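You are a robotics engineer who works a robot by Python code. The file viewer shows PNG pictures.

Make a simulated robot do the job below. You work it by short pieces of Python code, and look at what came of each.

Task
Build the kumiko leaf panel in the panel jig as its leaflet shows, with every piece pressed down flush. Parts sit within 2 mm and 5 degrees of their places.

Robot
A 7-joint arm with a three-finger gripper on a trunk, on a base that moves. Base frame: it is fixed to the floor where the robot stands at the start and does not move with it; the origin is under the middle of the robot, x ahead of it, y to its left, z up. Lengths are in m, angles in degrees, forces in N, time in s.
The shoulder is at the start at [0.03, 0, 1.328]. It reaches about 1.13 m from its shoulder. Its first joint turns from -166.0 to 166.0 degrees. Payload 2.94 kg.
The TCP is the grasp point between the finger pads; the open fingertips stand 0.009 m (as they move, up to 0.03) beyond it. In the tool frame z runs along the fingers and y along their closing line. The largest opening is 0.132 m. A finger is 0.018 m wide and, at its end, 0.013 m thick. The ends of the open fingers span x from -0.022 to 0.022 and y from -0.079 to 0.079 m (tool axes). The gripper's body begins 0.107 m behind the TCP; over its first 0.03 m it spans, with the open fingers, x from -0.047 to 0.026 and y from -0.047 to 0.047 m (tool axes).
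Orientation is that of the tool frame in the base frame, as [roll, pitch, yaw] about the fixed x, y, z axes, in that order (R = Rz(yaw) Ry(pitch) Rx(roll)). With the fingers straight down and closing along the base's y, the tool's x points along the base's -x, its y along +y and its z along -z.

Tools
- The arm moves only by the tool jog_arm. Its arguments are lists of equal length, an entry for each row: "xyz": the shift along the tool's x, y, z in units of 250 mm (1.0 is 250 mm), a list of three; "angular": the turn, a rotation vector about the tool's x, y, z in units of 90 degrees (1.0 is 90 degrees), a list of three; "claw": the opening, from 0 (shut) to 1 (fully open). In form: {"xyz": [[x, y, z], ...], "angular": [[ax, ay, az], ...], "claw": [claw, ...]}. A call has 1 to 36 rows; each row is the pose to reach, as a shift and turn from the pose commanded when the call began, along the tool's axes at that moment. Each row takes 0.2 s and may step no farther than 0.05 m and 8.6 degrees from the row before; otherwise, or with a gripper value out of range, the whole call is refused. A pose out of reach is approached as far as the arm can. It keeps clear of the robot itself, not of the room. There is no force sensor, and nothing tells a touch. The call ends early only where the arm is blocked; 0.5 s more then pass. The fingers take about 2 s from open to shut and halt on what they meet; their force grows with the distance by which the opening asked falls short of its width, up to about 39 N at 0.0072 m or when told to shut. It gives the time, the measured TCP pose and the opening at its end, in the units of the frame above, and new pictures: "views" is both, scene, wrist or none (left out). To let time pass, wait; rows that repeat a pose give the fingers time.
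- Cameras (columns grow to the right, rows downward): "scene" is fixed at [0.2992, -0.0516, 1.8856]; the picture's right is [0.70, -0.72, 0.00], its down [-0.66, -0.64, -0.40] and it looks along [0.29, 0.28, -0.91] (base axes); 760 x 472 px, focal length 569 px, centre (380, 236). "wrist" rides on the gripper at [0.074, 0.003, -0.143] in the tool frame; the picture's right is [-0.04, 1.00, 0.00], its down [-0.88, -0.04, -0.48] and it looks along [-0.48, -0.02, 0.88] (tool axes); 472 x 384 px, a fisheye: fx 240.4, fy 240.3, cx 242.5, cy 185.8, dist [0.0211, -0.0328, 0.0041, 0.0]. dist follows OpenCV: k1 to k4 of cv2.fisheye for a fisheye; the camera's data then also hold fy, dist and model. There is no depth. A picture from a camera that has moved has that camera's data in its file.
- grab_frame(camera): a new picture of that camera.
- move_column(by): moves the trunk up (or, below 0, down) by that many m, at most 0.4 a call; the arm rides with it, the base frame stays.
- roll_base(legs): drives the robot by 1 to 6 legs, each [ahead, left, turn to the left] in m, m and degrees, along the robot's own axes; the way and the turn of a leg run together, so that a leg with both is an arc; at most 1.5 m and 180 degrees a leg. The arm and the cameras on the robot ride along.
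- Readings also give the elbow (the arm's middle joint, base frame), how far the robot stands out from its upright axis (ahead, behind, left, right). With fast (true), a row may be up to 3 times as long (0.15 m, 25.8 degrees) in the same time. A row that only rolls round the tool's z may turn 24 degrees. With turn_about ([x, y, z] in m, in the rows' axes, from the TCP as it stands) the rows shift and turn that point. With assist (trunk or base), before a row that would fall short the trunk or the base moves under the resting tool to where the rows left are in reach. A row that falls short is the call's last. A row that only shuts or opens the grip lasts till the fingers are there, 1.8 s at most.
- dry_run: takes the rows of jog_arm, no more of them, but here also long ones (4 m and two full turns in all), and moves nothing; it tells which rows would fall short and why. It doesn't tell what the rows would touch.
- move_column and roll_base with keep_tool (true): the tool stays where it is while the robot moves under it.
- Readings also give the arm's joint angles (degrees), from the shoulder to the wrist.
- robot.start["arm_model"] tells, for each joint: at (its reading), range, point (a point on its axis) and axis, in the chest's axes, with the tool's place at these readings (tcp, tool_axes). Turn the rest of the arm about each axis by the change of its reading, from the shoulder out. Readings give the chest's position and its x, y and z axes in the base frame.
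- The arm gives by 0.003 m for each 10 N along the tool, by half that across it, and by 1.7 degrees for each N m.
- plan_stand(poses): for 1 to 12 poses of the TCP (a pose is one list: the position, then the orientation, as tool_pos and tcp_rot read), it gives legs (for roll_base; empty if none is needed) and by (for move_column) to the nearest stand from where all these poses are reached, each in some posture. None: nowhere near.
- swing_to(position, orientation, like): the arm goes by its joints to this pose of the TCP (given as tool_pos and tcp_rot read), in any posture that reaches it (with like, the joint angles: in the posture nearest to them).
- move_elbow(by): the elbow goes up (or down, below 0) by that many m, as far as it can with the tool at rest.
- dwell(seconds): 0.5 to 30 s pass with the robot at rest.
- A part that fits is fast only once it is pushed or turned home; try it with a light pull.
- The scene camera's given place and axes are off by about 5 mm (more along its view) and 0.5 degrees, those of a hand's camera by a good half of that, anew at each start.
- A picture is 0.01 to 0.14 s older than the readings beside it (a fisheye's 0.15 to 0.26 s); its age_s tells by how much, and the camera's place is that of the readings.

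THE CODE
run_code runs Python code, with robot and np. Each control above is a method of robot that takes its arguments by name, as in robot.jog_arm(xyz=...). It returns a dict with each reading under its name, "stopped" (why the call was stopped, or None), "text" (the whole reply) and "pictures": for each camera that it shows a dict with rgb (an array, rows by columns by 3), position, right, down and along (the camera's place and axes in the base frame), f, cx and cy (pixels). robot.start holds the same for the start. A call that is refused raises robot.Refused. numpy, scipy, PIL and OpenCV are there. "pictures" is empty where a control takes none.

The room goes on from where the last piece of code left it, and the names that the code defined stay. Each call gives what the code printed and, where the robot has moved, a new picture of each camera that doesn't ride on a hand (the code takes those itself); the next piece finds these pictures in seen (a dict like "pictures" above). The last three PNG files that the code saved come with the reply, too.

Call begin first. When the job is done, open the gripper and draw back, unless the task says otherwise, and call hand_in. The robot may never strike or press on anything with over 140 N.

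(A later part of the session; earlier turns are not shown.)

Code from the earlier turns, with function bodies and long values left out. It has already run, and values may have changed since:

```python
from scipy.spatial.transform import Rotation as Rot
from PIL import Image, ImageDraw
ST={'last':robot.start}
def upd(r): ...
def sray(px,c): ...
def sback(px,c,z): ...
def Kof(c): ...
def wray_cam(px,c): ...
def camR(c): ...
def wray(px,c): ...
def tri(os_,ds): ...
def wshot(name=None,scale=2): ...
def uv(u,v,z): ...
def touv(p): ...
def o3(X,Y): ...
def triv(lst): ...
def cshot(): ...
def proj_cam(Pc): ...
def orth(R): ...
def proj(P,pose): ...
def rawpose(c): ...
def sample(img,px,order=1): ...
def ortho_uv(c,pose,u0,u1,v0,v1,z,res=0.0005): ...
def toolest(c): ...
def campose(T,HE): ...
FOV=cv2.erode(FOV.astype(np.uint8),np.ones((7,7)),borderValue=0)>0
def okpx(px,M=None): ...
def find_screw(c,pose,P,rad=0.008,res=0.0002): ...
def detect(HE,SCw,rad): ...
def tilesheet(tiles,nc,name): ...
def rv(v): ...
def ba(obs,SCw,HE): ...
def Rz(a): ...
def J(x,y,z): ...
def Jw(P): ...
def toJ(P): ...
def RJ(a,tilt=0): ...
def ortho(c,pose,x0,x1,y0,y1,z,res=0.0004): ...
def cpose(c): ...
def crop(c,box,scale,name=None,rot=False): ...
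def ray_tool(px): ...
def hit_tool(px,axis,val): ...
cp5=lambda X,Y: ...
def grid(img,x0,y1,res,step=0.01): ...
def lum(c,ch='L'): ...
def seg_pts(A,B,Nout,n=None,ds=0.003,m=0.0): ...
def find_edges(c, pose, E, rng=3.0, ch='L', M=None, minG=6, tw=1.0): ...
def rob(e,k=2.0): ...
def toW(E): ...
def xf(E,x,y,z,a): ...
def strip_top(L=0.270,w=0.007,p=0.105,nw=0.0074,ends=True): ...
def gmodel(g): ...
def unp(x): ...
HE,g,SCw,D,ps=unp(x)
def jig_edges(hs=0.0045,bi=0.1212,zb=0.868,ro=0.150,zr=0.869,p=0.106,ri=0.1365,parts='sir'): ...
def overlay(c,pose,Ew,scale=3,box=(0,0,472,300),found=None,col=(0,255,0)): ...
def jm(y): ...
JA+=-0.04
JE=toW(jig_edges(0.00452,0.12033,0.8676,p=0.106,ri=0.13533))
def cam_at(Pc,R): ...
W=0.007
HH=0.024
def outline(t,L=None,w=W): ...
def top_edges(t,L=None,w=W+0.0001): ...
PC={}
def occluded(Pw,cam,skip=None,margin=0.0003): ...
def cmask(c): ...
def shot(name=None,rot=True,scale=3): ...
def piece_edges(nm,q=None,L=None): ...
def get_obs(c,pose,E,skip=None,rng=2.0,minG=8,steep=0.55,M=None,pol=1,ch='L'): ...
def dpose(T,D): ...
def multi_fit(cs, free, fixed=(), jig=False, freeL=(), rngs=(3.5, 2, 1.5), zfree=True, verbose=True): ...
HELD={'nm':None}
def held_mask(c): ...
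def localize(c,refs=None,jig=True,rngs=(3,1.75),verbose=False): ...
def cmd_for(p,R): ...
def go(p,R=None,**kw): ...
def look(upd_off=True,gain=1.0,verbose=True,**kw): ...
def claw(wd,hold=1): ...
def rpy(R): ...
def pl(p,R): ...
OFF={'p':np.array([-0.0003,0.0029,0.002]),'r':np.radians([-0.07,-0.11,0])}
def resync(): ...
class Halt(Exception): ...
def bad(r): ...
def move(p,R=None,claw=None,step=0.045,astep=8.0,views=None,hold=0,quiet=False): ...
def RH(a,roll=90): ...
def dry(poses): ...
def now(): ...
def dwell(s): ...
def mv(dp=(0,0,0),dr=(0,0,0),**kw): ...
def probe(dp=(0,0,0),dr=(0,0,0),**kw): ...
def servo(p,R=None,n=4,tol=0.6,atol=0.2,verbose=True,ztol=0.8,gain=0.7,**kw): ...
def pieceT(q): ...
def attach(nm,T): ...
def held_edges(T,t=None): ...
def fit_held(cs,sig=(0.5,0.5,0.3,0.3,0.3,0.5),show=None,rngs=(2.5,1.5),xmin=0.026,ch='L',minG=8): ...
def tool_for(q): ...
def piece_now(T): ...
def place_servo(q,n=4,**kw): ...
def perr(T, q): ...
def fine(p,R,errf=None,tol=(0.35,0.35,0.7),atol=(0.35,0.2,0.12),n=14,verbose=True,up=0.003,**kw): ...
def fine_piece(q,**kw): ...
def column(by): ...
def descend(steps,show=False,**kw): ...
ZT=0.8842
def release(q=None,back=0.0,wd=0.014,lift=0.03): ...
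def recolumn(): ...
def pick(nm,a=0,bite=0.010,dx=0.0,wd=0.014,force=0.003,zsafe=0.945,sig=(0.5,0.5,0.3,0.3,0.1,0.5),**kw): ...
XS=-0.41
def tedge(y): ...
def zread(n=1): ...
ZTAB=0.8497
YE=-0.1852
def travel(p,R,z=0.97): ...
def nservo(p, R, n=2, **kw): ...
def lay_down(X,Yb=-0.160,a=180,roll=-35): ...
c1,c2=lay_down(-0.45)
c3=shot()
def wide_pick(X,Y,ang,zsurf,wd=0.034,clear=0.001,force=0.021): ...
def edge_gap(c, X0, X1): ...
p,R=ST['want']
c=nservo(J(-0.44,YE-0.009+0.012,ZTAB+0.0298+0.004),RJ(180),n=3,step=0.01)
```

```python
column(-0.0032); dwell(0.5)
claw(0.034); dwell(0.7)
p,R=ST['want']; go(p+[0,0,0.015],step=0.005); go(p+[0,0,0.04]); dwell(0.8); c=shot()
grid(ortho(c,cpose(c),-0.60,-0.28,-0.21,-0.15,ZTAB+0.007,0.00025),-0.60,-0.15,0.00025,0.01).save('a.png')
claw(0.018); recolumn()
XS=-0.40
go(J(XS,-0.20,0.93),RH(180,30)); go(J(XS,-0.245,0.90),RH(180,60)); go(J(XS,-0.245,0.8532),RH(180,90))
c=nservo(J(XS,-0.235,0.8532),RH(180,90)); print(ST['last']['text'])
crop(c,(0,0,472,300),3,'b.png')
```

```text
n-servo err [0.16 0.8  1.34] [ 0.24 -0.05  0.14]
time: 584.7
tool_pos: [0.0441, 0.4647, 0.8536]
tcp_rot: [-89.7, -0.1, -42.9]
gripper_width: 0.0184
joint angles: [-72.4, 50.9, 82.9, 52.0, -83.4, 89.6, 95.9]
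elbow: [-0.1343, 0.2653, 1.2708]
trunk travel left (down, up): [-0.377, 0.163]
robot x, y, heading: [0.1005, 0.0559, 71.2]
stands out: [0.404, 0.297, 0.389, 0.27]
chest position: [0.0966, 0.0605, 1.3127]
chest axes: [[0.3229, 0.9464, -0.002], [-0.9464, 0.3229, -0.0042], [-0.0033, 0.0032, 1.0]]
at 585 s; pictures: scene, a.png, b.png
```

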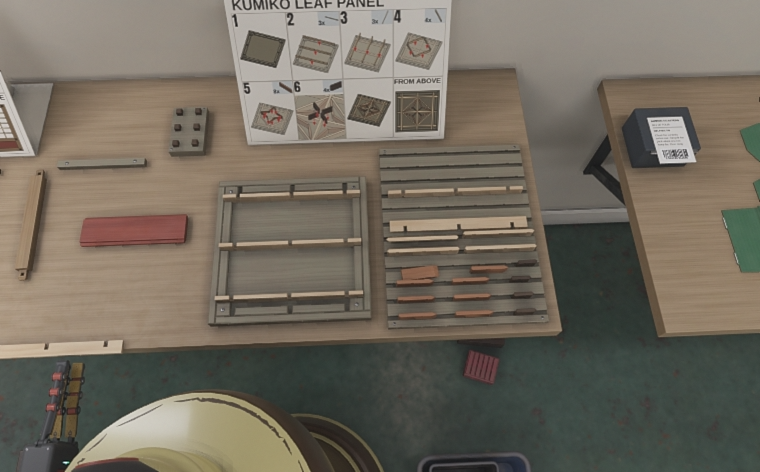

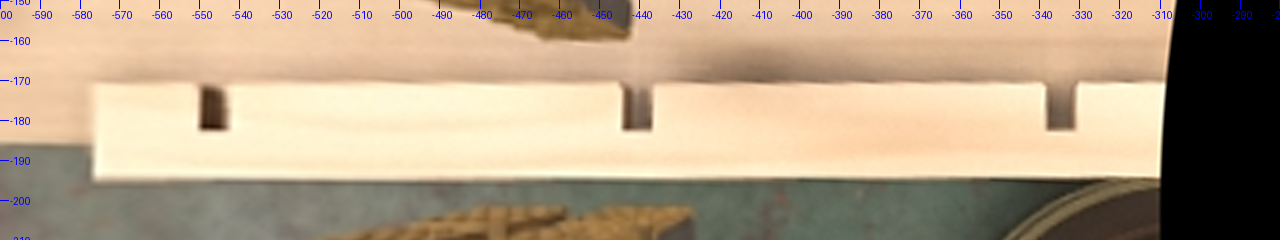

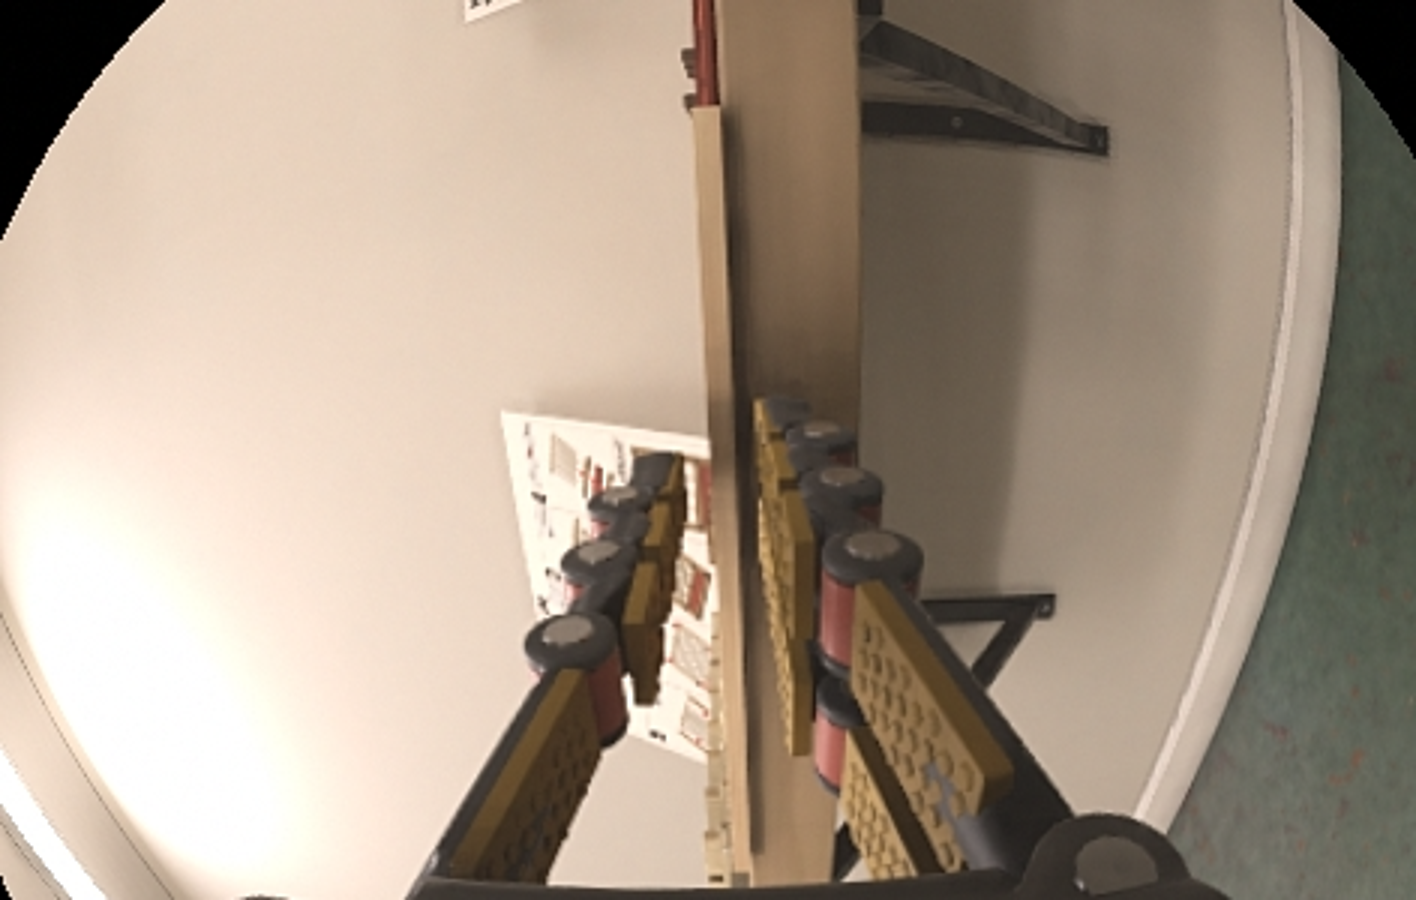

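```python
def under_edge(c,zd,x0,x1,ch='L'):
    # tool-y of the lower edge of the overhanging face (mm), tool +y is down
    y=0.0035
    for rng in (4,2):
        E=seg_pts((x0,y,zd),(x1,y,zd),(0,1,0),n=20)
        q,nn,ok,g_=find_edges(c,HE,E,rng,M=FOV,minG=5,ch=ch)
        ys=np.array([hit_tool(p_,2,zd)[[0,1]] for p_ in q[ok]]); y=np.median(ys[:,1])
    return round(y*1000,2),round(np.degrees(np.polyfit(ys[:,0],ys[:,1],1)[0]),2),ok.sum()
print(under_edge(c,0.0408,-0.02,0.09))
claw(0.014)
c=nservo(J(XS,-0.222,0.8532),RH(180,90),step=0.005); print(under_edge(c,0.0278,-0.02,0.09))
go(J(XS,-0.2148,0.8532),RH(180,90),step=0.003); dwell(0.8); c=shot(); print(toJ(toolest(c)[0])*1000,under_edge(c,0.0206,-0.02,0.09))
crop(c,(150,0,330,290),4,'a.png')
```

```text
(np.float64(3.87), np.float64(0.08), np.int64(20))
 n-servo err [ 0.1   0.16 -0.6 ] [0.26 0.21 0.1 ]
(np.float64(2.33), np.float64(-0.33), np.int64(20))
[-400.1037 -213.9287  853.17  ] (np.float64(2.49), np.float64(-0.18), np.int64(20))
at 589 s; pictures: scene, a.png
```

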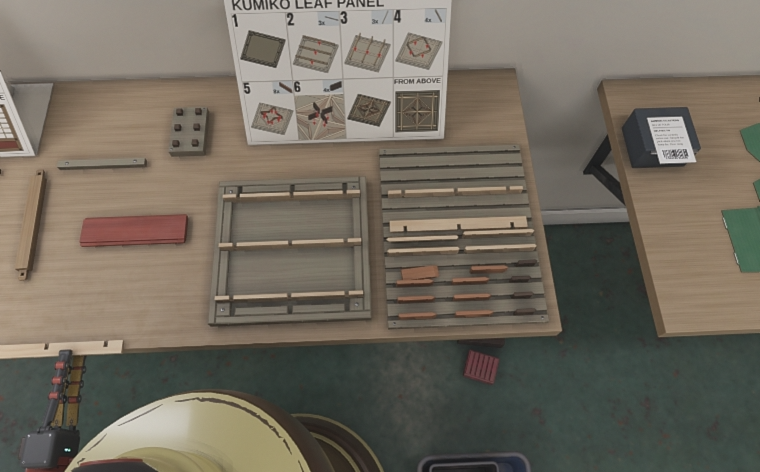

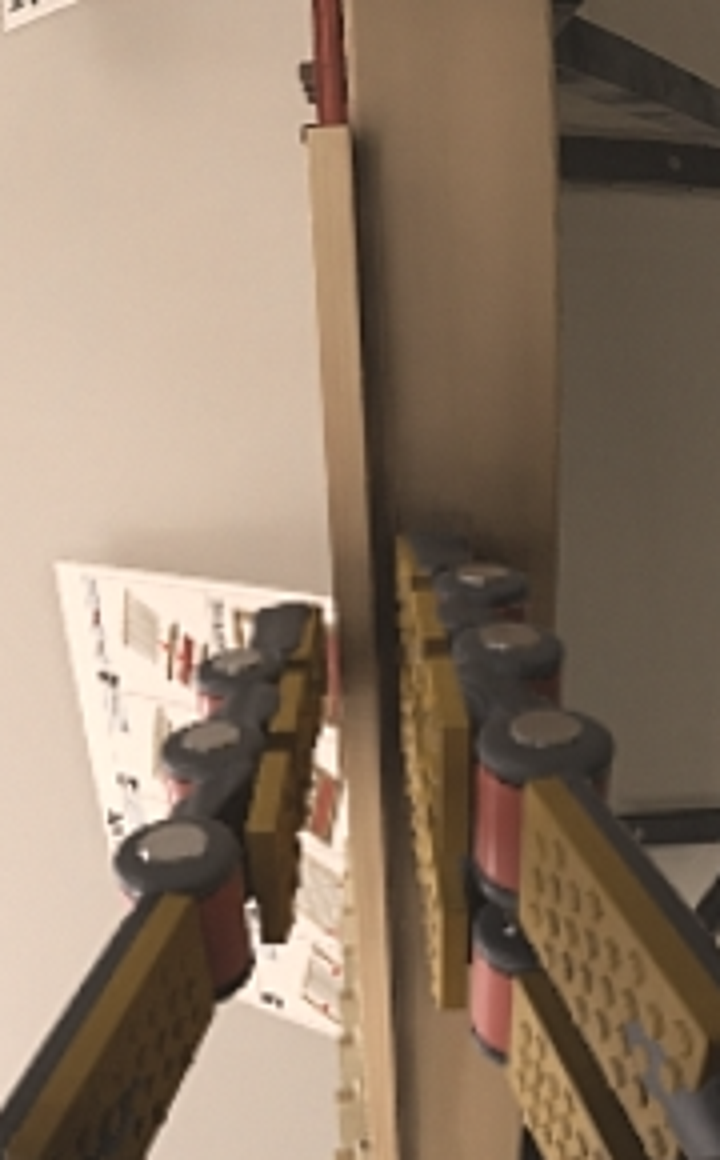

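```python
column(0.0013); dwell(0.8); c=shot(); print(under_edge(c,0.0206,-0.02,0.09))
claw(0.002); dwell(0.8); print('grip',ST['last']['gripper_width'])
assert 0.0058<ST['last']['gripper_width']<0.0078
p,R=ST['want']; go(p+[0,0,0.012],step=0.004); go(J(XS,-0.20,0.885),R,step=0.01)
go(J(XS,-0.18,0.92),RH(180,60),step=0.02,astep=5); go(J(XS,-0.16,0.95),RH(180,30),step=0.02,astep=5); go(J(XS,-0.14,0.97),RJ(180),step=0.02,astep=5); dwell(0.8)
c=shot(); print(c['w'])
PC['s5']['t']='stripD'
def set_held(nm,x,z,flip=False):
    HELD['nm']=nm; PC[nm]['held']=True
    HELD['T']=HELD['T0']=(np.array([x,0.0002,z]),np.diag([1.,-1,-1]) if not flip else np.diag([-1.,1,-1]))
set_held('s5',-0.0404,0.0203)
fit_held([c],sig=(2,0.5,0.5,0.3,0.3,0.5),show='a.png')
```

```text
(np.float64(3.78), np.float64(-0.14), np.int64(20))
grip 0.0068
0.0068
in hand [-40.77   0.13  20.42] yaw 0.24 pitch -0.09 roll -0.0 D [-0.37 -0.07  0.12 -0.   -0.09  0.24] n 23
at 601 s; pictures: scene, a.png
```

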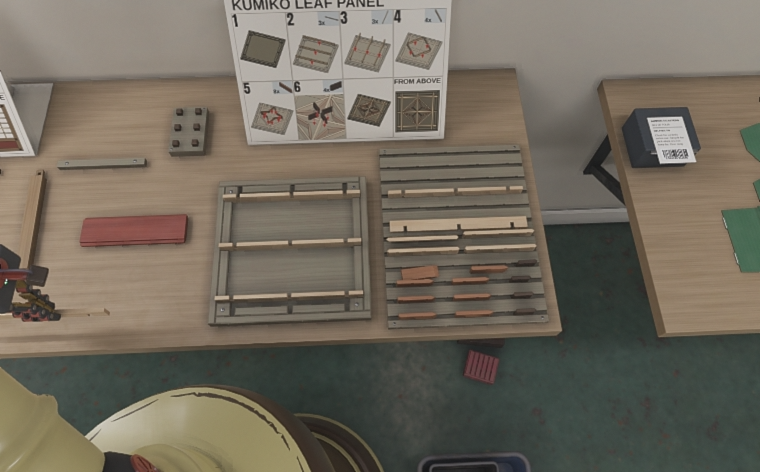

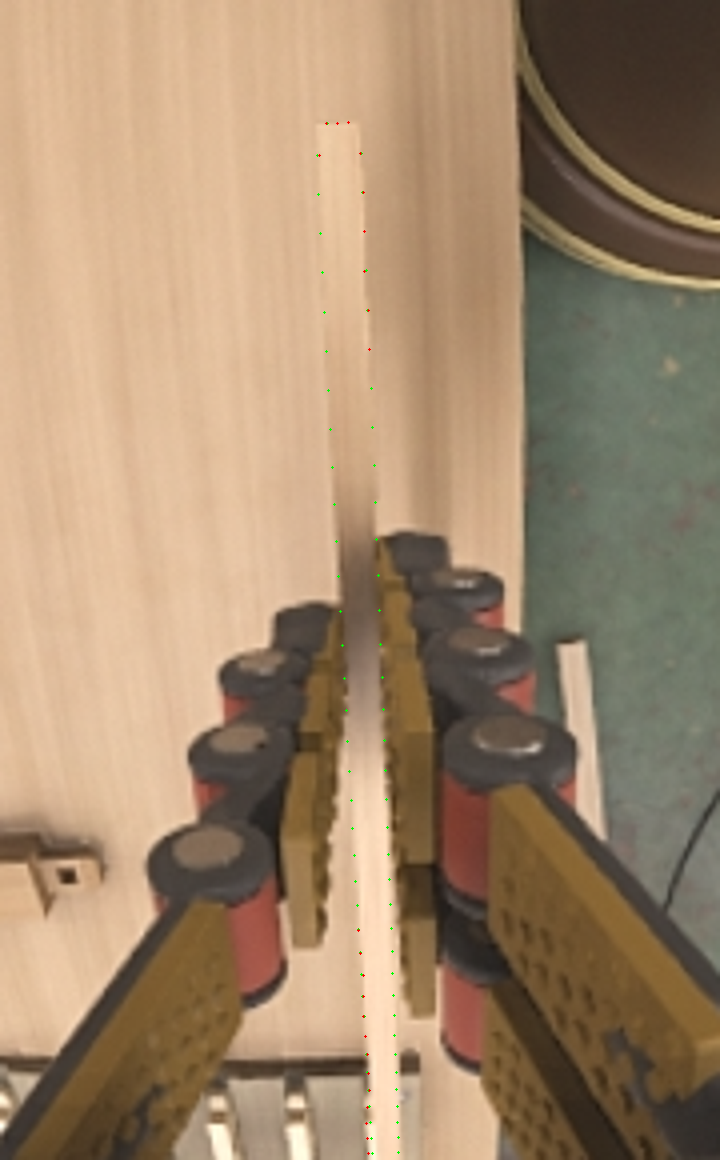

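```python
_get_obs=get_obs
def get_obs(c,pose,E,skip=None,rng=2.0,minG=8,steep=0.55,M=None,pol=1,ch='L'):
    if M is None: M=c.get('M')
    return _get_obs(c,pose,E,skip,rng,minG,steep,M,pol,ch)
def vshot():
    dwell(1.0); c=shot(); c['M']=held_mask(c); return c
go(J(-0.2,-0.08,0.97),RJ(150)); go(J(0.0,-0.04,0.96),RJ(90))
vs=[]
for X,Y in [(0,-0.04),(-0.05,-0.045),(0.05,-0.05),(0.05,0.05),(-0.05,0.05),(-0.05,0.0),(0.05,0.0)]:
    go(J(X,Y,0.94),RJ(90)); vs.append(vshot())
fit_held(vs,sig=(2,0.5,0.5,0.3,0.3,0.5),show='a.png')
multi_fit(vs,['s1','s2','s3'],jig=True)
overlay(vs[5],vs[5]['pose'],np.concatenate([piece_edges(n) for n in ('s1','s2','s3')]+[JE])).save('b.png')
```

```text
in hand [-40.52   0.21  20.17] yaw 0.12 pitch 0.09 roll 0.0 D [-0.12  0.01 -0.13  0.    0.09  0.12] n 36
s1 [  0.37 106.56 884.23   0.02] sd [0.12 0.12 0.15 0.04] n 191
s2 [ -0.13   0.87 884.35   0.07] sd [0.06 0.07 0.1  0.02] n 489
s3 [  -0.01 -105.07  884.28    0.01] sd [0.06 0.06 0.1  0.02] n 505
at 621 s; pictures: scene, a.png, b.png
```

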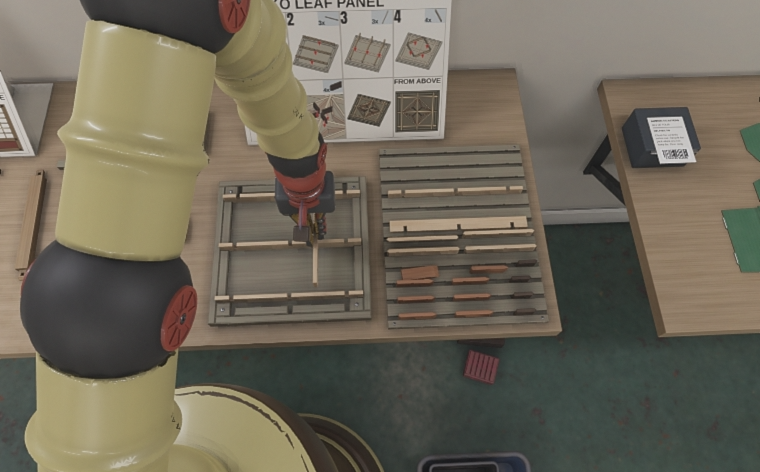

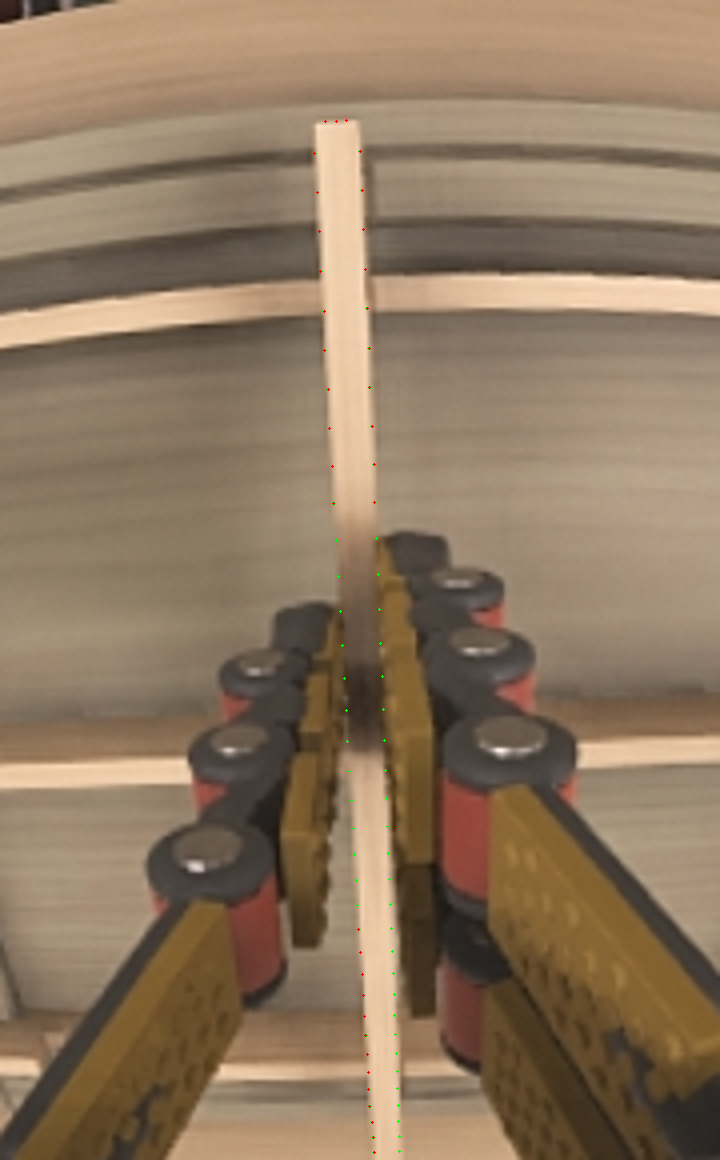

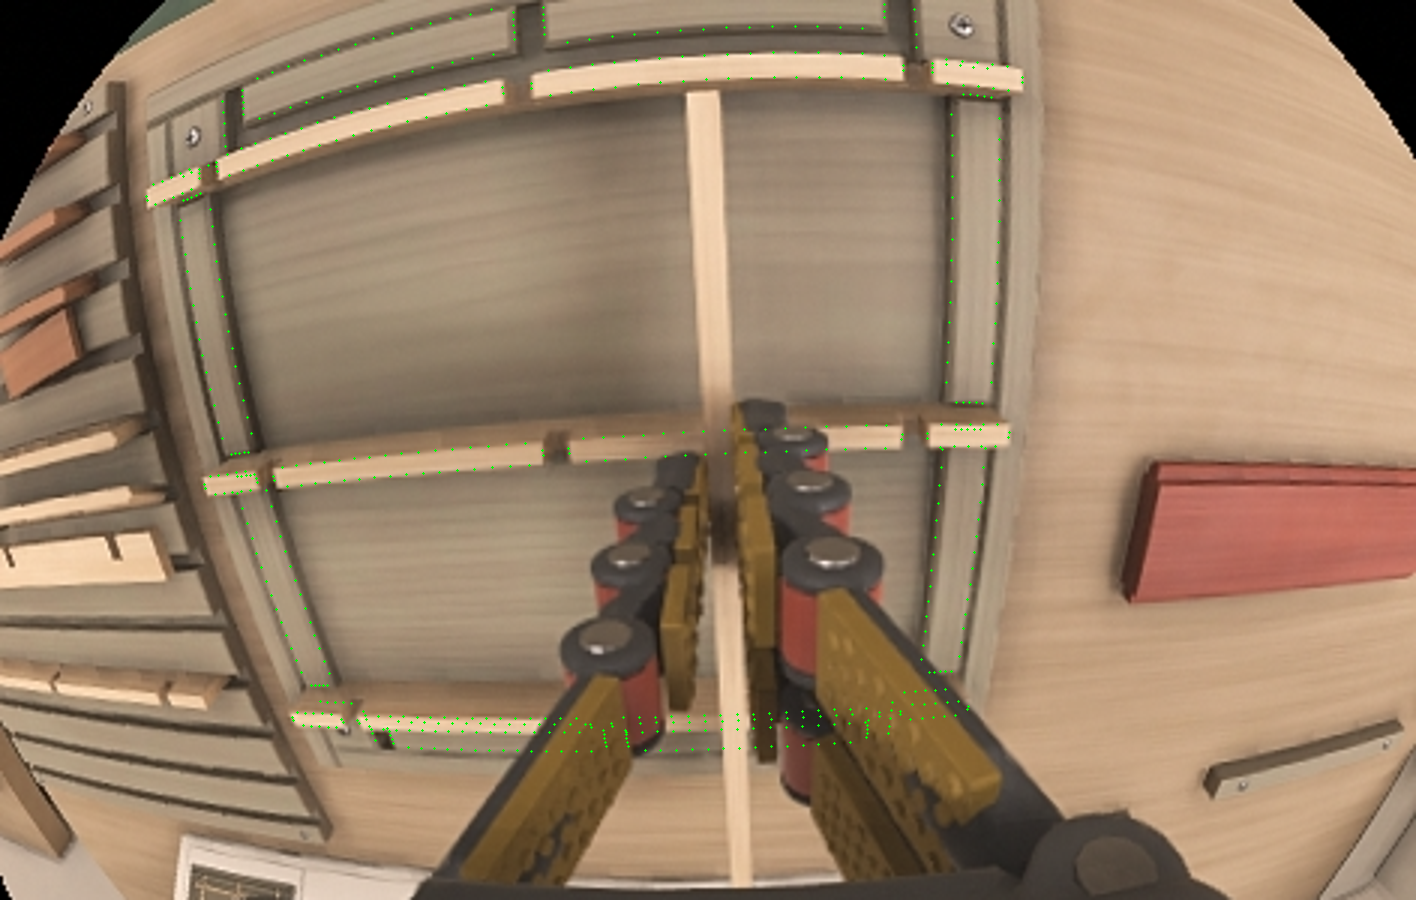

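```python
PC['s1']['q'][:2]=[0.0001,0.1068]
qT=np.array([-0.00003,0.00087,ZT,270.04])
go(J(0,-0.04,0.945),RJ(90))
qh=qT+[0,0,HH+0.002,0]
c=fine_piece(qh,tol=(0.3,0.25,0.8),atol=(0.35,0.25,0.09),n=20,refs=['s1','s2','s3'])
overlay(c,c['pose'],np.concatenate([piece_edges(n) for n in ('s1','s2','s3')]),found=c['found']).save('b.png')
```

```text
fine 6 rot [ 0.05  0.25 -0.48] [-0.22  0.21  0.05] OK
at 639 s; pictures: scene, b.png
```

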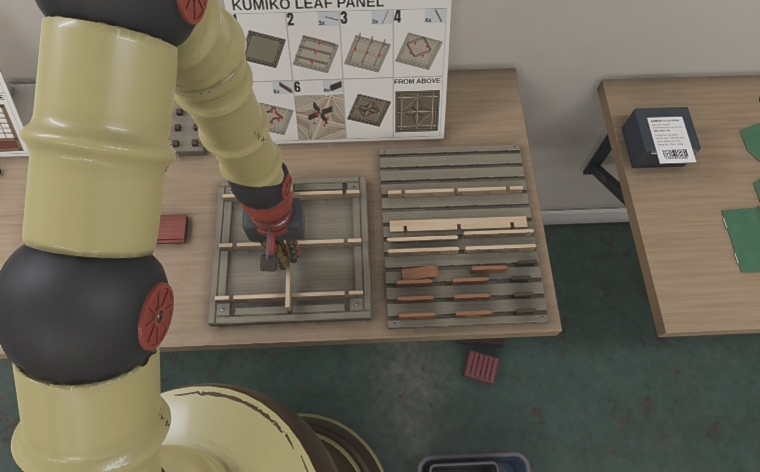

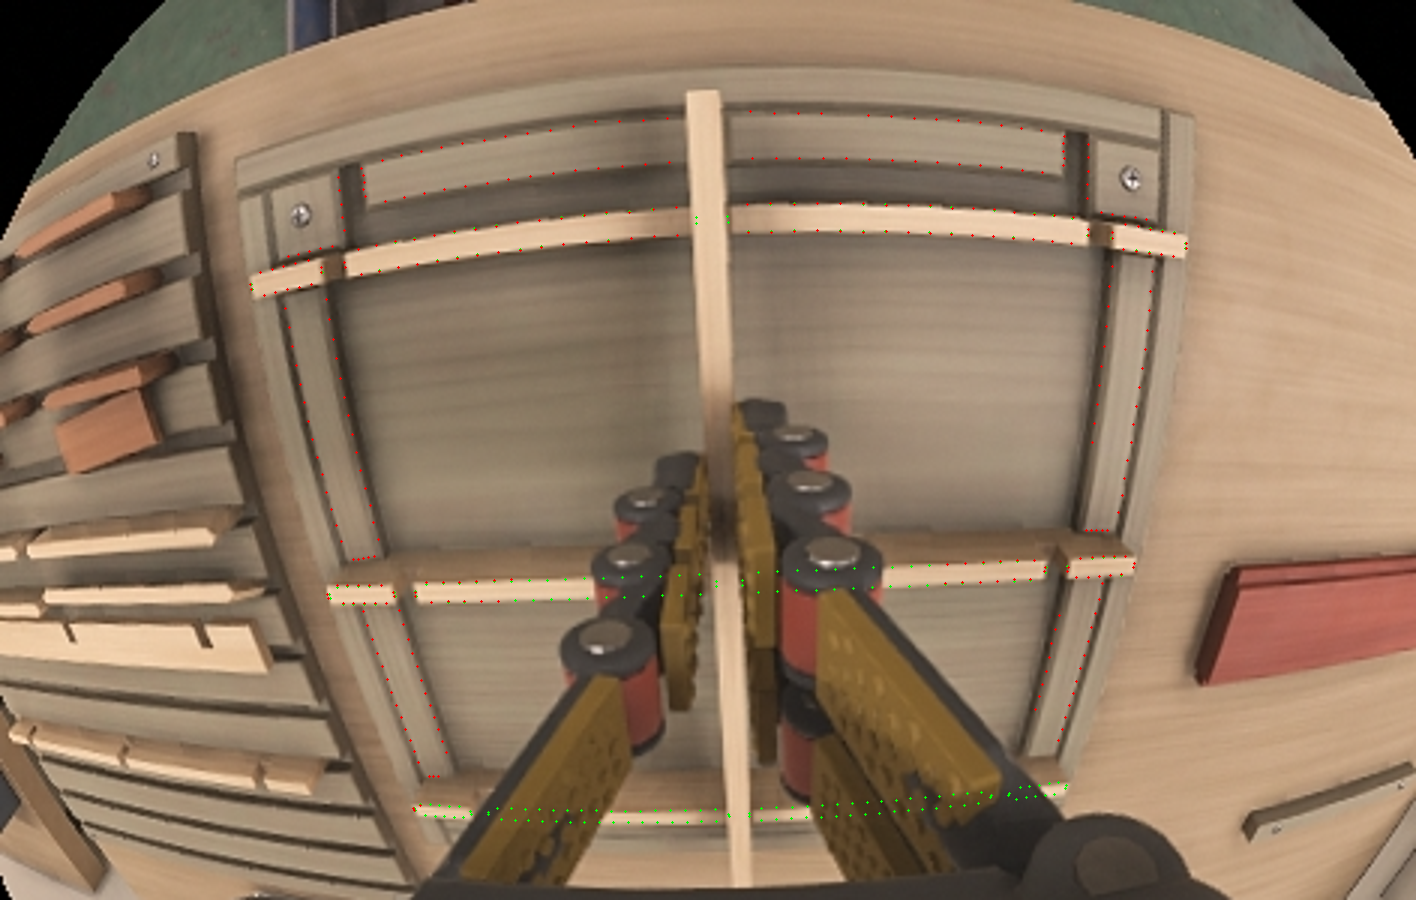

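```python
HELD['T0']=HELD['T']
LAT=['s1','s2','s3']
def descend(steps,q=None,lim=1.6,refit=True,sig=(0.5,0.5,1,0.3,1,0.5),fk={},**kw):
    for by in steps:
        column(-by); dwell(0.8); c=look(upd_off=False,verbose=False,**kw)
        if refit:
            import io,contextlib
            with contextlib.redirect_stdout(io.StringIO()): fit_held([c],sig=sig,**fk)
        lag=(c['T'][0][2]-ST['want'][0][2])*1000
        e,a=perr(c['T'],q)
        print('  dn',round(by*1000,1),'err',np.round(e,2),'rpy',np.round(a,2),'lag',round(lag,2),'hand',np.round((HELD['T'][0]-HELD['T0'][0])*1000,2),'w',c['w'])
        c['lag']=lag; c['e']=e; c['a']=a
        if lag>lim: print('  BLOCKED'); break
    return c
c=descend([0.004,0.004,0.004,0.002,0.002,0.002,0.002],qT,refs=LAT)
crop(c,(0,0,472,300),3,'a.png')
```

```text
dn 4.0 err [ 0.25 -0.1  22.45] rpy [-0.16 -1.06 -0.11] lag -0.22 hand [-0.22 -0.02 -0.62] w 0.0069
  dn 4.0 err [ 0.58 -0.22 18.23] rpy [-0.16 -0.45 -0.1 ] lag -0.16 hand [-0.02 -0.04 -0.27] w 0.0069
  dn 4.0 err [ 0.25 -0.31 14.47] rpy [-0.17 -0.23 -0.03] lag 0.03 hand [-0.01 -0.03 -0.23] w 0.0069
  dn 2.0 err [-0.32 -0.06 12.24] rpy [-0.18 -0.39  0.04] lag -0.11 hand [-0.01 -0.   -0.25] w 0.0069
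  dn 2.0 err [-0.41  0.03  9.23] rpy [-0.23 -0.28  0.  ] lag -0.97 hand [ 0.03 -0.02 -0.16] w 0.0069
  dn 2.0 err [-0.41 -0.2   8.12] rpy [-0.12 -0.02 -0.12] lag -0.29 hand [ 0.03 -0.05 -0.2 ] w 0.0069
  dn 2.0 err [-0.43 -0.14  6.25] rpy [-0.1  -0.27 -0.07] lag 0.19 hand [ 0.09 -0.05 -0.1 ] w 0.0069
at 649 s; pictures: scene, a.png
```

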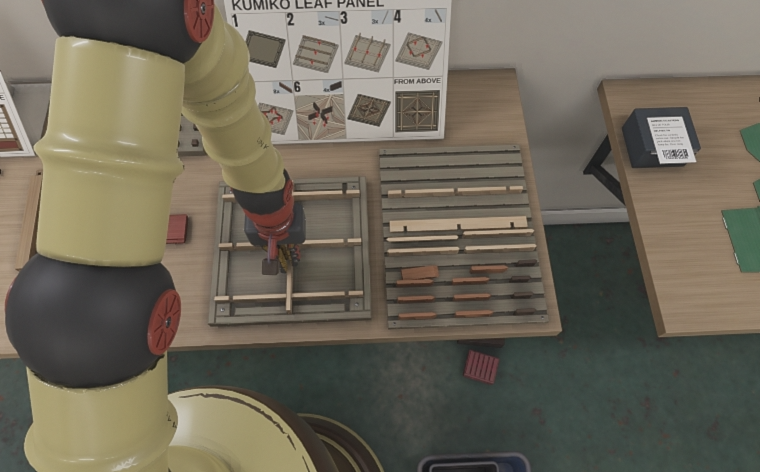

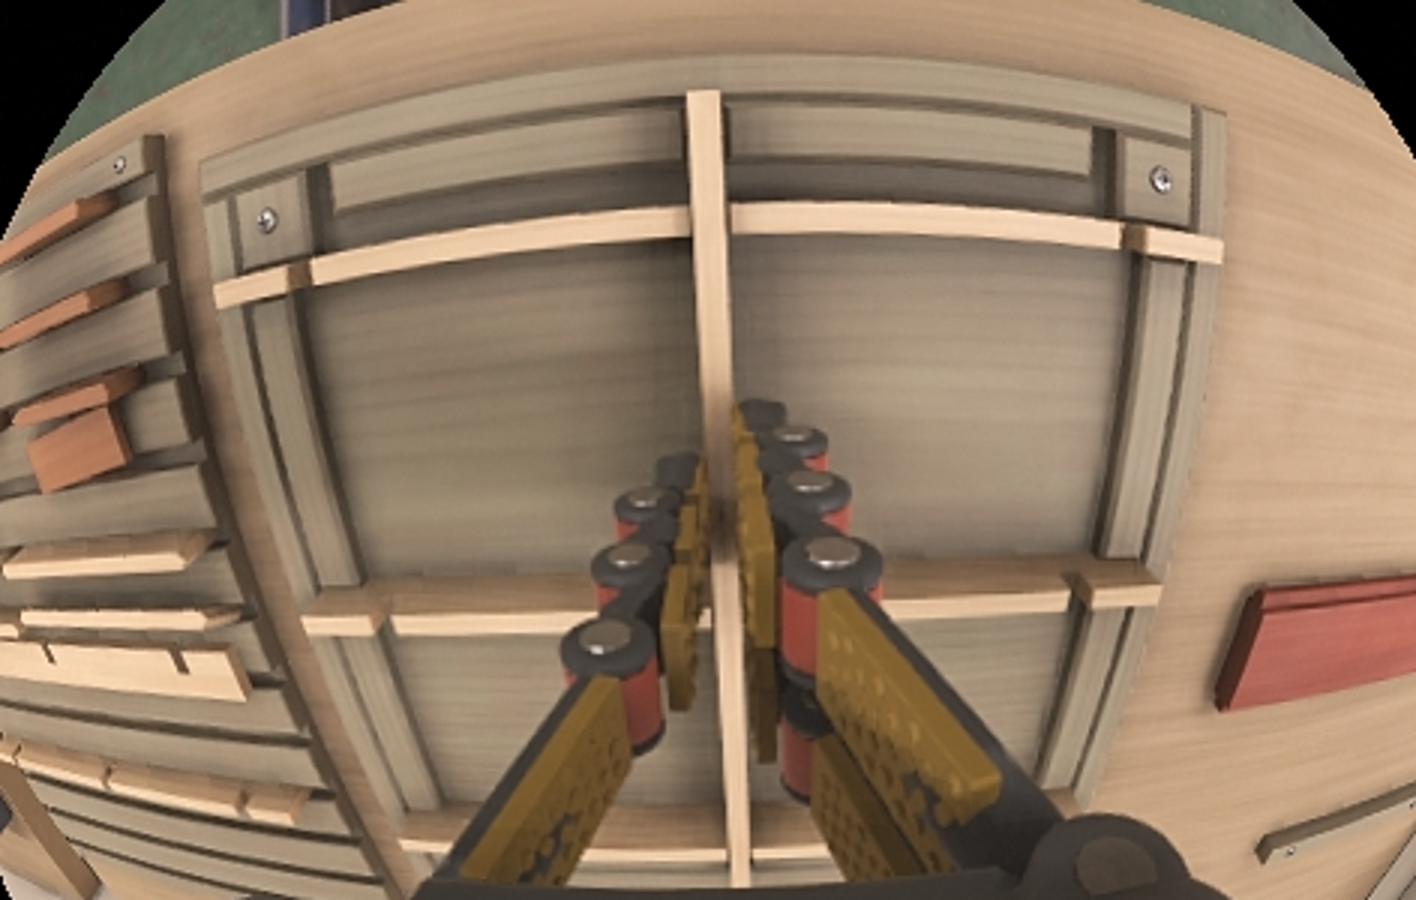

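```python
c=descend([0.002,0.002,0.0015,0.0015,0.0015],qT,refs=LAT,refit=False)
crop(c,(0,0,472,300),3,'a.png')
```

```text
dn 2.0 err [-0.52 -0.03  4.33] rpy [-0.09  0.37  0.  ] lag -0.18 hand [ 0.09 -0.05 -0.1 ] w 0.0069
  dn 2.0 err [-0.39 -0.26  2.69] rpy [-0.06  0.46 -0.03] lag 0.11 hand [ 0.09 -0.05 -0.1 ] w 0.0069
  dn 1.5 err [-0.38 -0.27  2.58] rpy [-0.12  0.38 -0.03] lag 1.56 hand [ 0.09 -0.05 -0.1 ] w 0.0069
  dn 1.5 err [-0.37 -0.29  2.55] rpy [-0.16  0.33 -0.02] lag 3.06 hand [ 0.09 -0.05 -0.1 ] w 0.0069
  BLOCKED
at 655 s; pictures: scene, a.png
```

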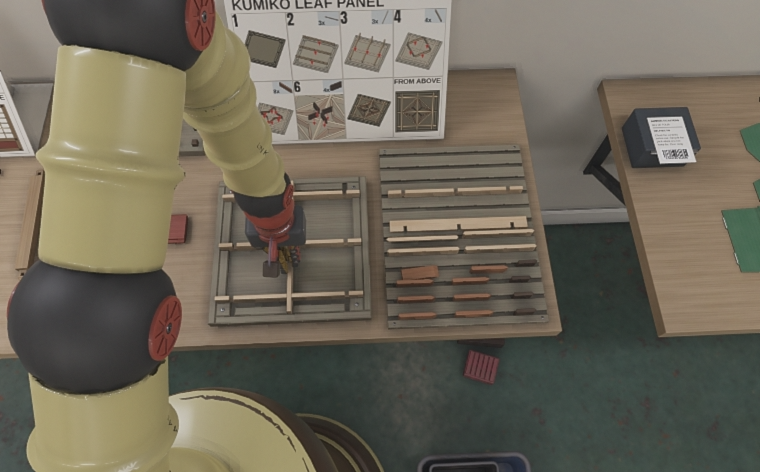

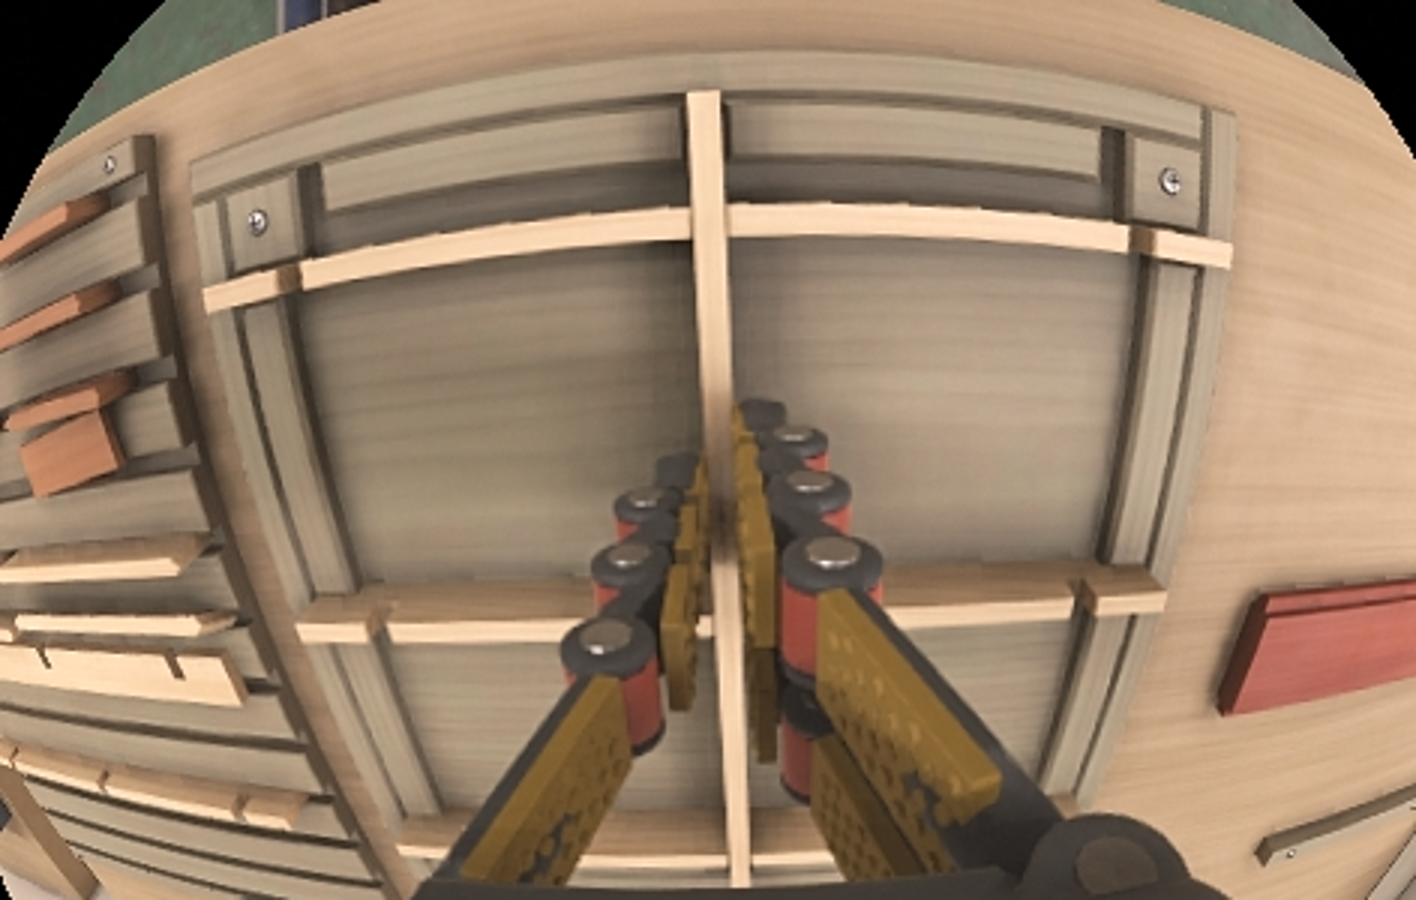

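```python
release(qT,back=0.003,lift=0.025); PC['s5']['ref']=False
TIP0=0.0267
def press(x,y,ang,steps,refs,z0=0.0045,dy=0.0,stop=None):
    R=RJ(ang); P=J(x,y,ZT+TIP0+z0)
    p,R_=ST['want']
    if ST['claw']>0: claw(0.0)
    recolumn()
    go(P+[0,0,0.008],R); go(P,R); dwell(0.8); c=look(verbose=False,refs=refs); go(P,R); out=[]
    tot=0
    for by in steps:
        column(-by); tot+=by; dwell(0.4); c=look(upd_off=False,verbose=False,refs=refs)
        h=(c['T'][0][2]-TIP0-ZT)*1000; lag=(c['T'][0][2]-ST['want'][0][2])*1000
        print('  press tip',round(h,2),'lag',round(lag,2),'xy',np.round(c['err'][0][:2],2),'w',c['w'])
        if stop is not None and h<stop: break
    return c,tot
c,tot=press(0,0.0008,90,[0.002,0.002,0.002,0.002,0.002,0.002,0.002],LAT)
crop(c,(130,80,350,300),4,'a.png')
```

```text
Traceback (most recent call last):
  File "code54", line 17, in <module>
    c,tot=press(0,0.0008,90,[0.002,0.002,0.002,0.002,0.002,0.002,0.002],LAT)
          ~~~~~^^^^^^^^^^^^^^^^^^^^^^^^^^^^^^^^^^^^^^^^^^^^^^^^^^^^^^^^^^^^^
  File "code54", line 12, in press
    column(-by); tot+=by; dwell(0.4); c=look(upd_off=False,verbose=False,refs=refs)
                          ~~~~~^^^^^
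  File "code28", line 5, in dwell
    def dwell(s): return upd(robot.dwell(seconds=s))
                             ~~~~~~~~~~~^^^^^^^^^^^
Refused: 0.4 is not a number from 0.5 to 30
at 664 s; pictures: scene
```

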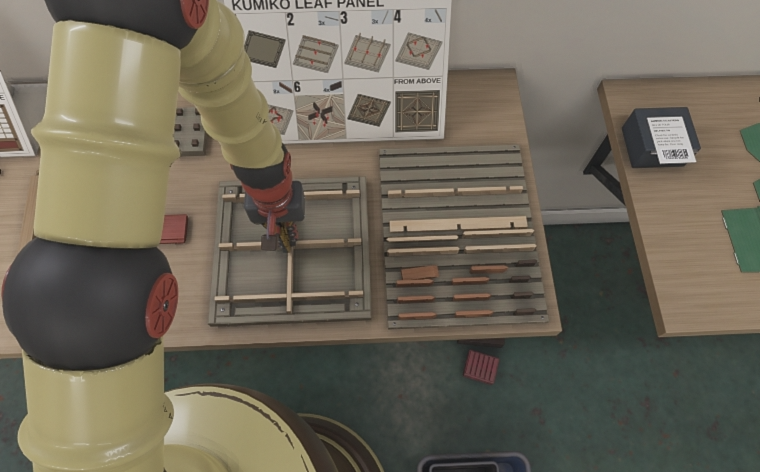

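```python
def dwell(s): return upd(robot.dwell(seconds=max(0.5,s)))
c,tot=press(0,0.0008,90,[0.002,0.002,0.002,0.002,0.002,0.002,0.002],LAT)
crop(c,(130,80,350,300),4,'a.png')
```

```text
press tip 3.25 lag 0.75 xy [0.53 0.54] w 0.0
  press tip 0.92 lag 0.42 xy [0.17 0.28] w 0.0
  press tip -0.12 lag 1.38 xy [0.43 0.58] w 0.0
  press tip -0.17 lag 3.33 xy [0.26 0.54] w 0.0
  press tip -0.22 lag 5.28 xy [0.22 0.57] w 0.0
  press tip -0.26 lag 7.24 xy [0.22 0.57] w 0.0
  press tip -0.32 lag 9.18 xy [0.15 0.57] w 0.0
at 675 s; pictures: scene, a.png
```

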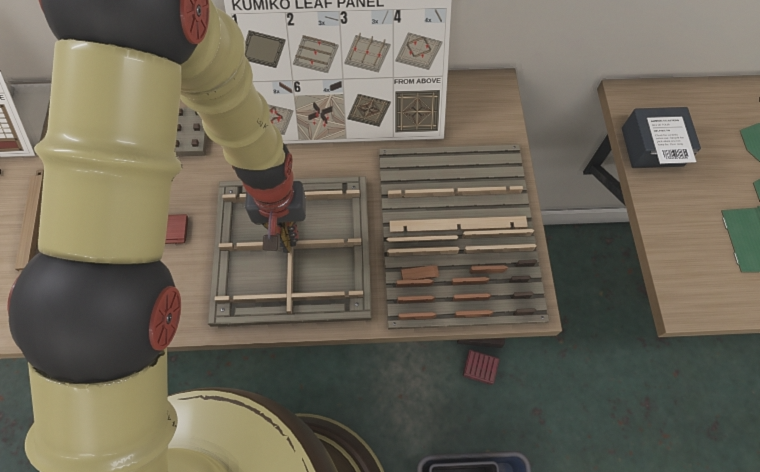

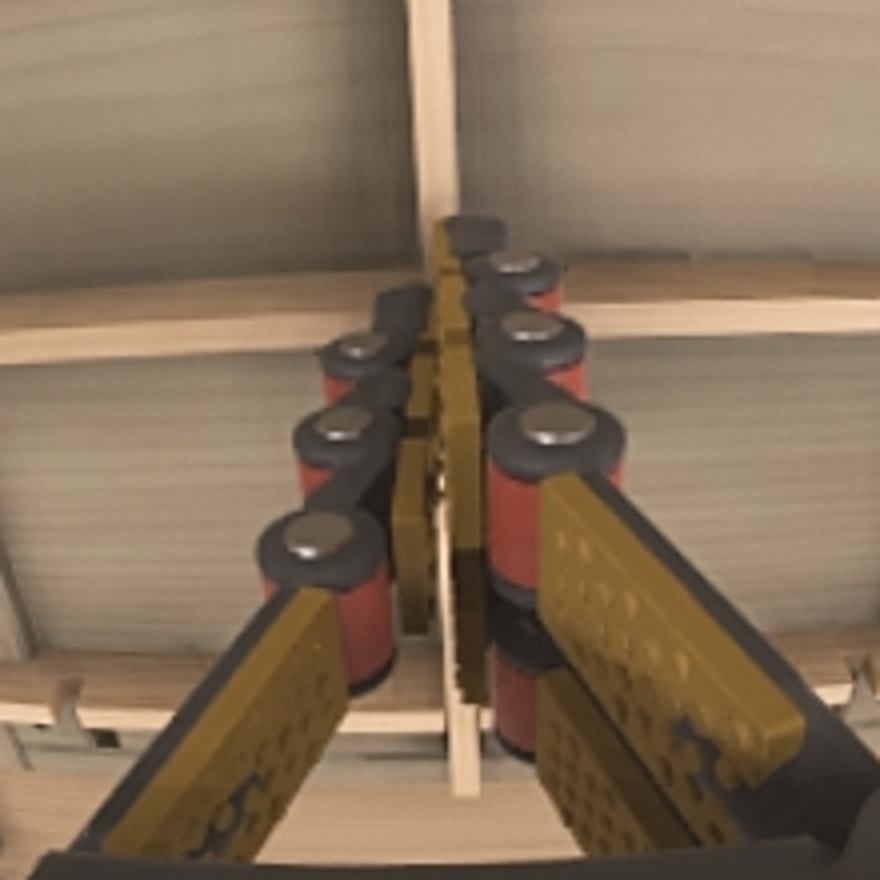

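```python
column(tot)
c,tot=press(0.05,0.0008,0,[0.004,0.002,0.002],LAT); column(tot)
go(J(0.05,0,0.95),RJ(0)); claw(0.132)
vs=[]
for X,Y,Z,a,t in [(0.03,-0.05,0.915,0,-20),(0.03,0.05,0.915,0,-20),(0.05,0.0,0.93,0,-35),(0.0,0.0,0.94,45,0),(0.0,0.0,0.94,90,0),(0.0,0.0,0.94,135,0),(-0.03,0.05,0.915,180,-20),(-0.03,-0.05,0.915,180,-20),(0,0.0,0.94,180,0)]:
    go(J(X,Y,Z),RJ(a,t)); vs.append(vshot())
multi_fit(vs,['s1','s2','s3','s5'],jig=True)
crop(vs[2],(0,0,472,300),3,'a.png',True)
```

```text
press tip 0.19 lag -0.31 xy [-0.11 -0.01] w 0.0
  press tip -0.65 lag 0.85 xy [-0.58  0.15] w 0.0
  press tip -0.76 lag 2.74 xy [-0.57  0.52] w 0.0
s1 [ -0.16 106.32 883.89  -0.08] sd [0.08 0.07 0.09 0.03] n 587
s2 [  0.26   0.   884.01  -0.07] sd [0.07 0.05 0.08 0.02] n 680
s3 [   0.06 -106.41  884.03   -0.02] sd [0.08 0.06 0.08 0.02] n 573
s5 [  0.18  -0.24 884.73 270.02] sd [0.05 0.08 0.07 0.02] n 684
at 712 s; pictures: scene, a.png
```

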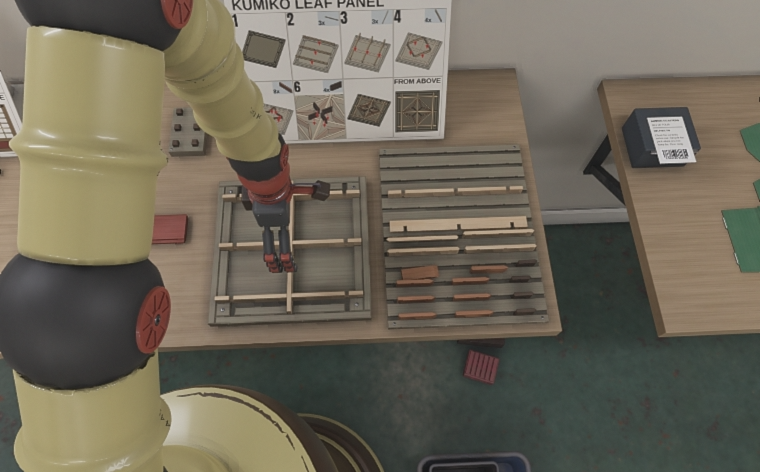

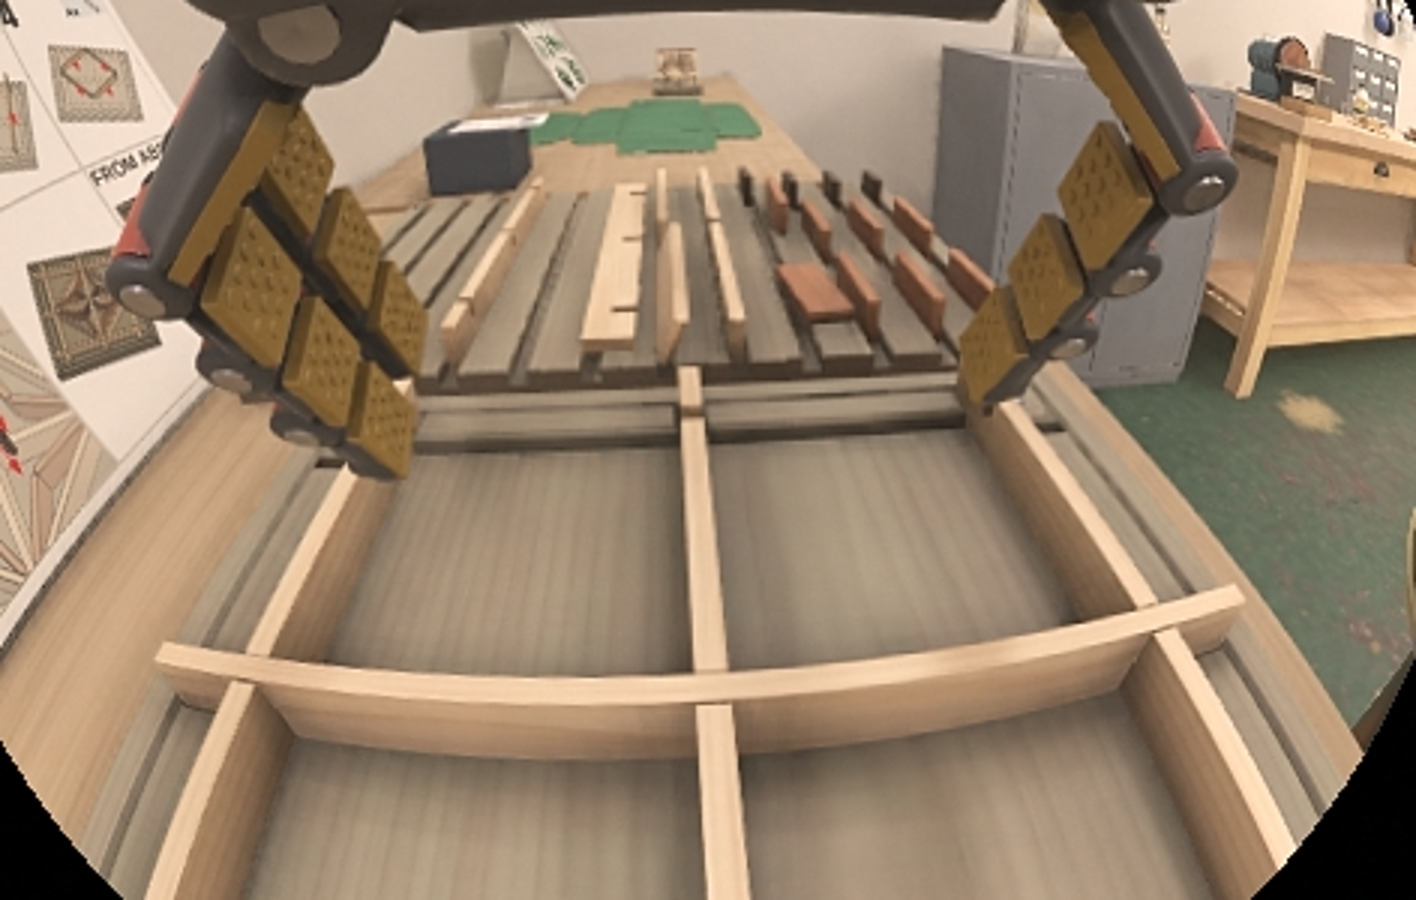

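```python
for n,q in (('s1',[0,0.1061,0.884,-0.03]),('s2',[0.0001,0,0.884,-0.03]),('s3',[0,-0.1061,0.884,-0.03]),('s5',[0.0001,0,0.8843,269.99])): PC[n]['q']=np.array(q,float)
ZT=0.884
go(J(0,0,0.94),RJ(90)); claw(0.0); dwell(1)
c,tot=press(0.03,0.0,45,[0.004,0.002,0.002,0.003],LAT); column(tot)
c,tot=press(0.0,0.03,45,[0.004,0.002,0.002,0.003,0.003,0.003,0.003],LAT); column(tot)
c,tot=press(0.0,-0.03,45,[0.004,0.002,0.002,0.003],LAT); column(tot)
c,tot=press(-0.03,0.0,45,[0.004,0.002,0.002,0.003],LAT); column(tot)
```

```text
press tip 0.2 lag -0.3 xy [-0.34 -0.67] w 0.0
  press tip -0.19 lag 1.31 xy [-0.41  0.06] w 0.0
  press tip -0.24 lag 3.26 xy [-0.37 -0.02] w 0.0
  press tip -0.29 lag 6.21 xy [-0.31 -0.02] w 0.0
  press tip 0.45 lag -0.05 xy [ 0.75 -0.36] w 0.0
  press tip -0.14 lag 1.36 xy [ 0.33 -0.48] w 0.0
  press tip -0.16 lag 3.34 xy [ 0.33 -0.45] w 0.0
  press tip -0.2 lag 6.3 xy [ 0.3  -0.45] w 0.0
  press tip -0.23 lag 9.27 xy [ 0.21 -0.42] w 0.0
  press tip -0.27 lag 12.23 xy [ 0.06 -0.31] w 0.0
  press tip -0.29 lag 15.21 xy [ 0.05 -0.36] w 0.0
  press tip 0.12 lag -0.38 xy [0.11 0.18] w 0.0
  press tip -0.15 lag 1.35 xy [-0.15  0.1 ] w 0.0
  press tip -0.2 lag 3.3 xy [-0.07  0.13] w 0.0
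  press tip -0.24 lag 6.26 xy [-0.16  0.22] w 0.0
  press tip 0.06 lag -0.44 xy [0.61 0.76] w 0.0
  press tip -0.11 lag 1.39 xy [0.68 0.95] w 0.0
  press tip -0.22 lag 3.28 xy [0.67 1.01] w 0.0
  press tip -0.28 lag 6.22 xy [0.6  1.15] w 0.0
at 755 s; pictures: scene
```

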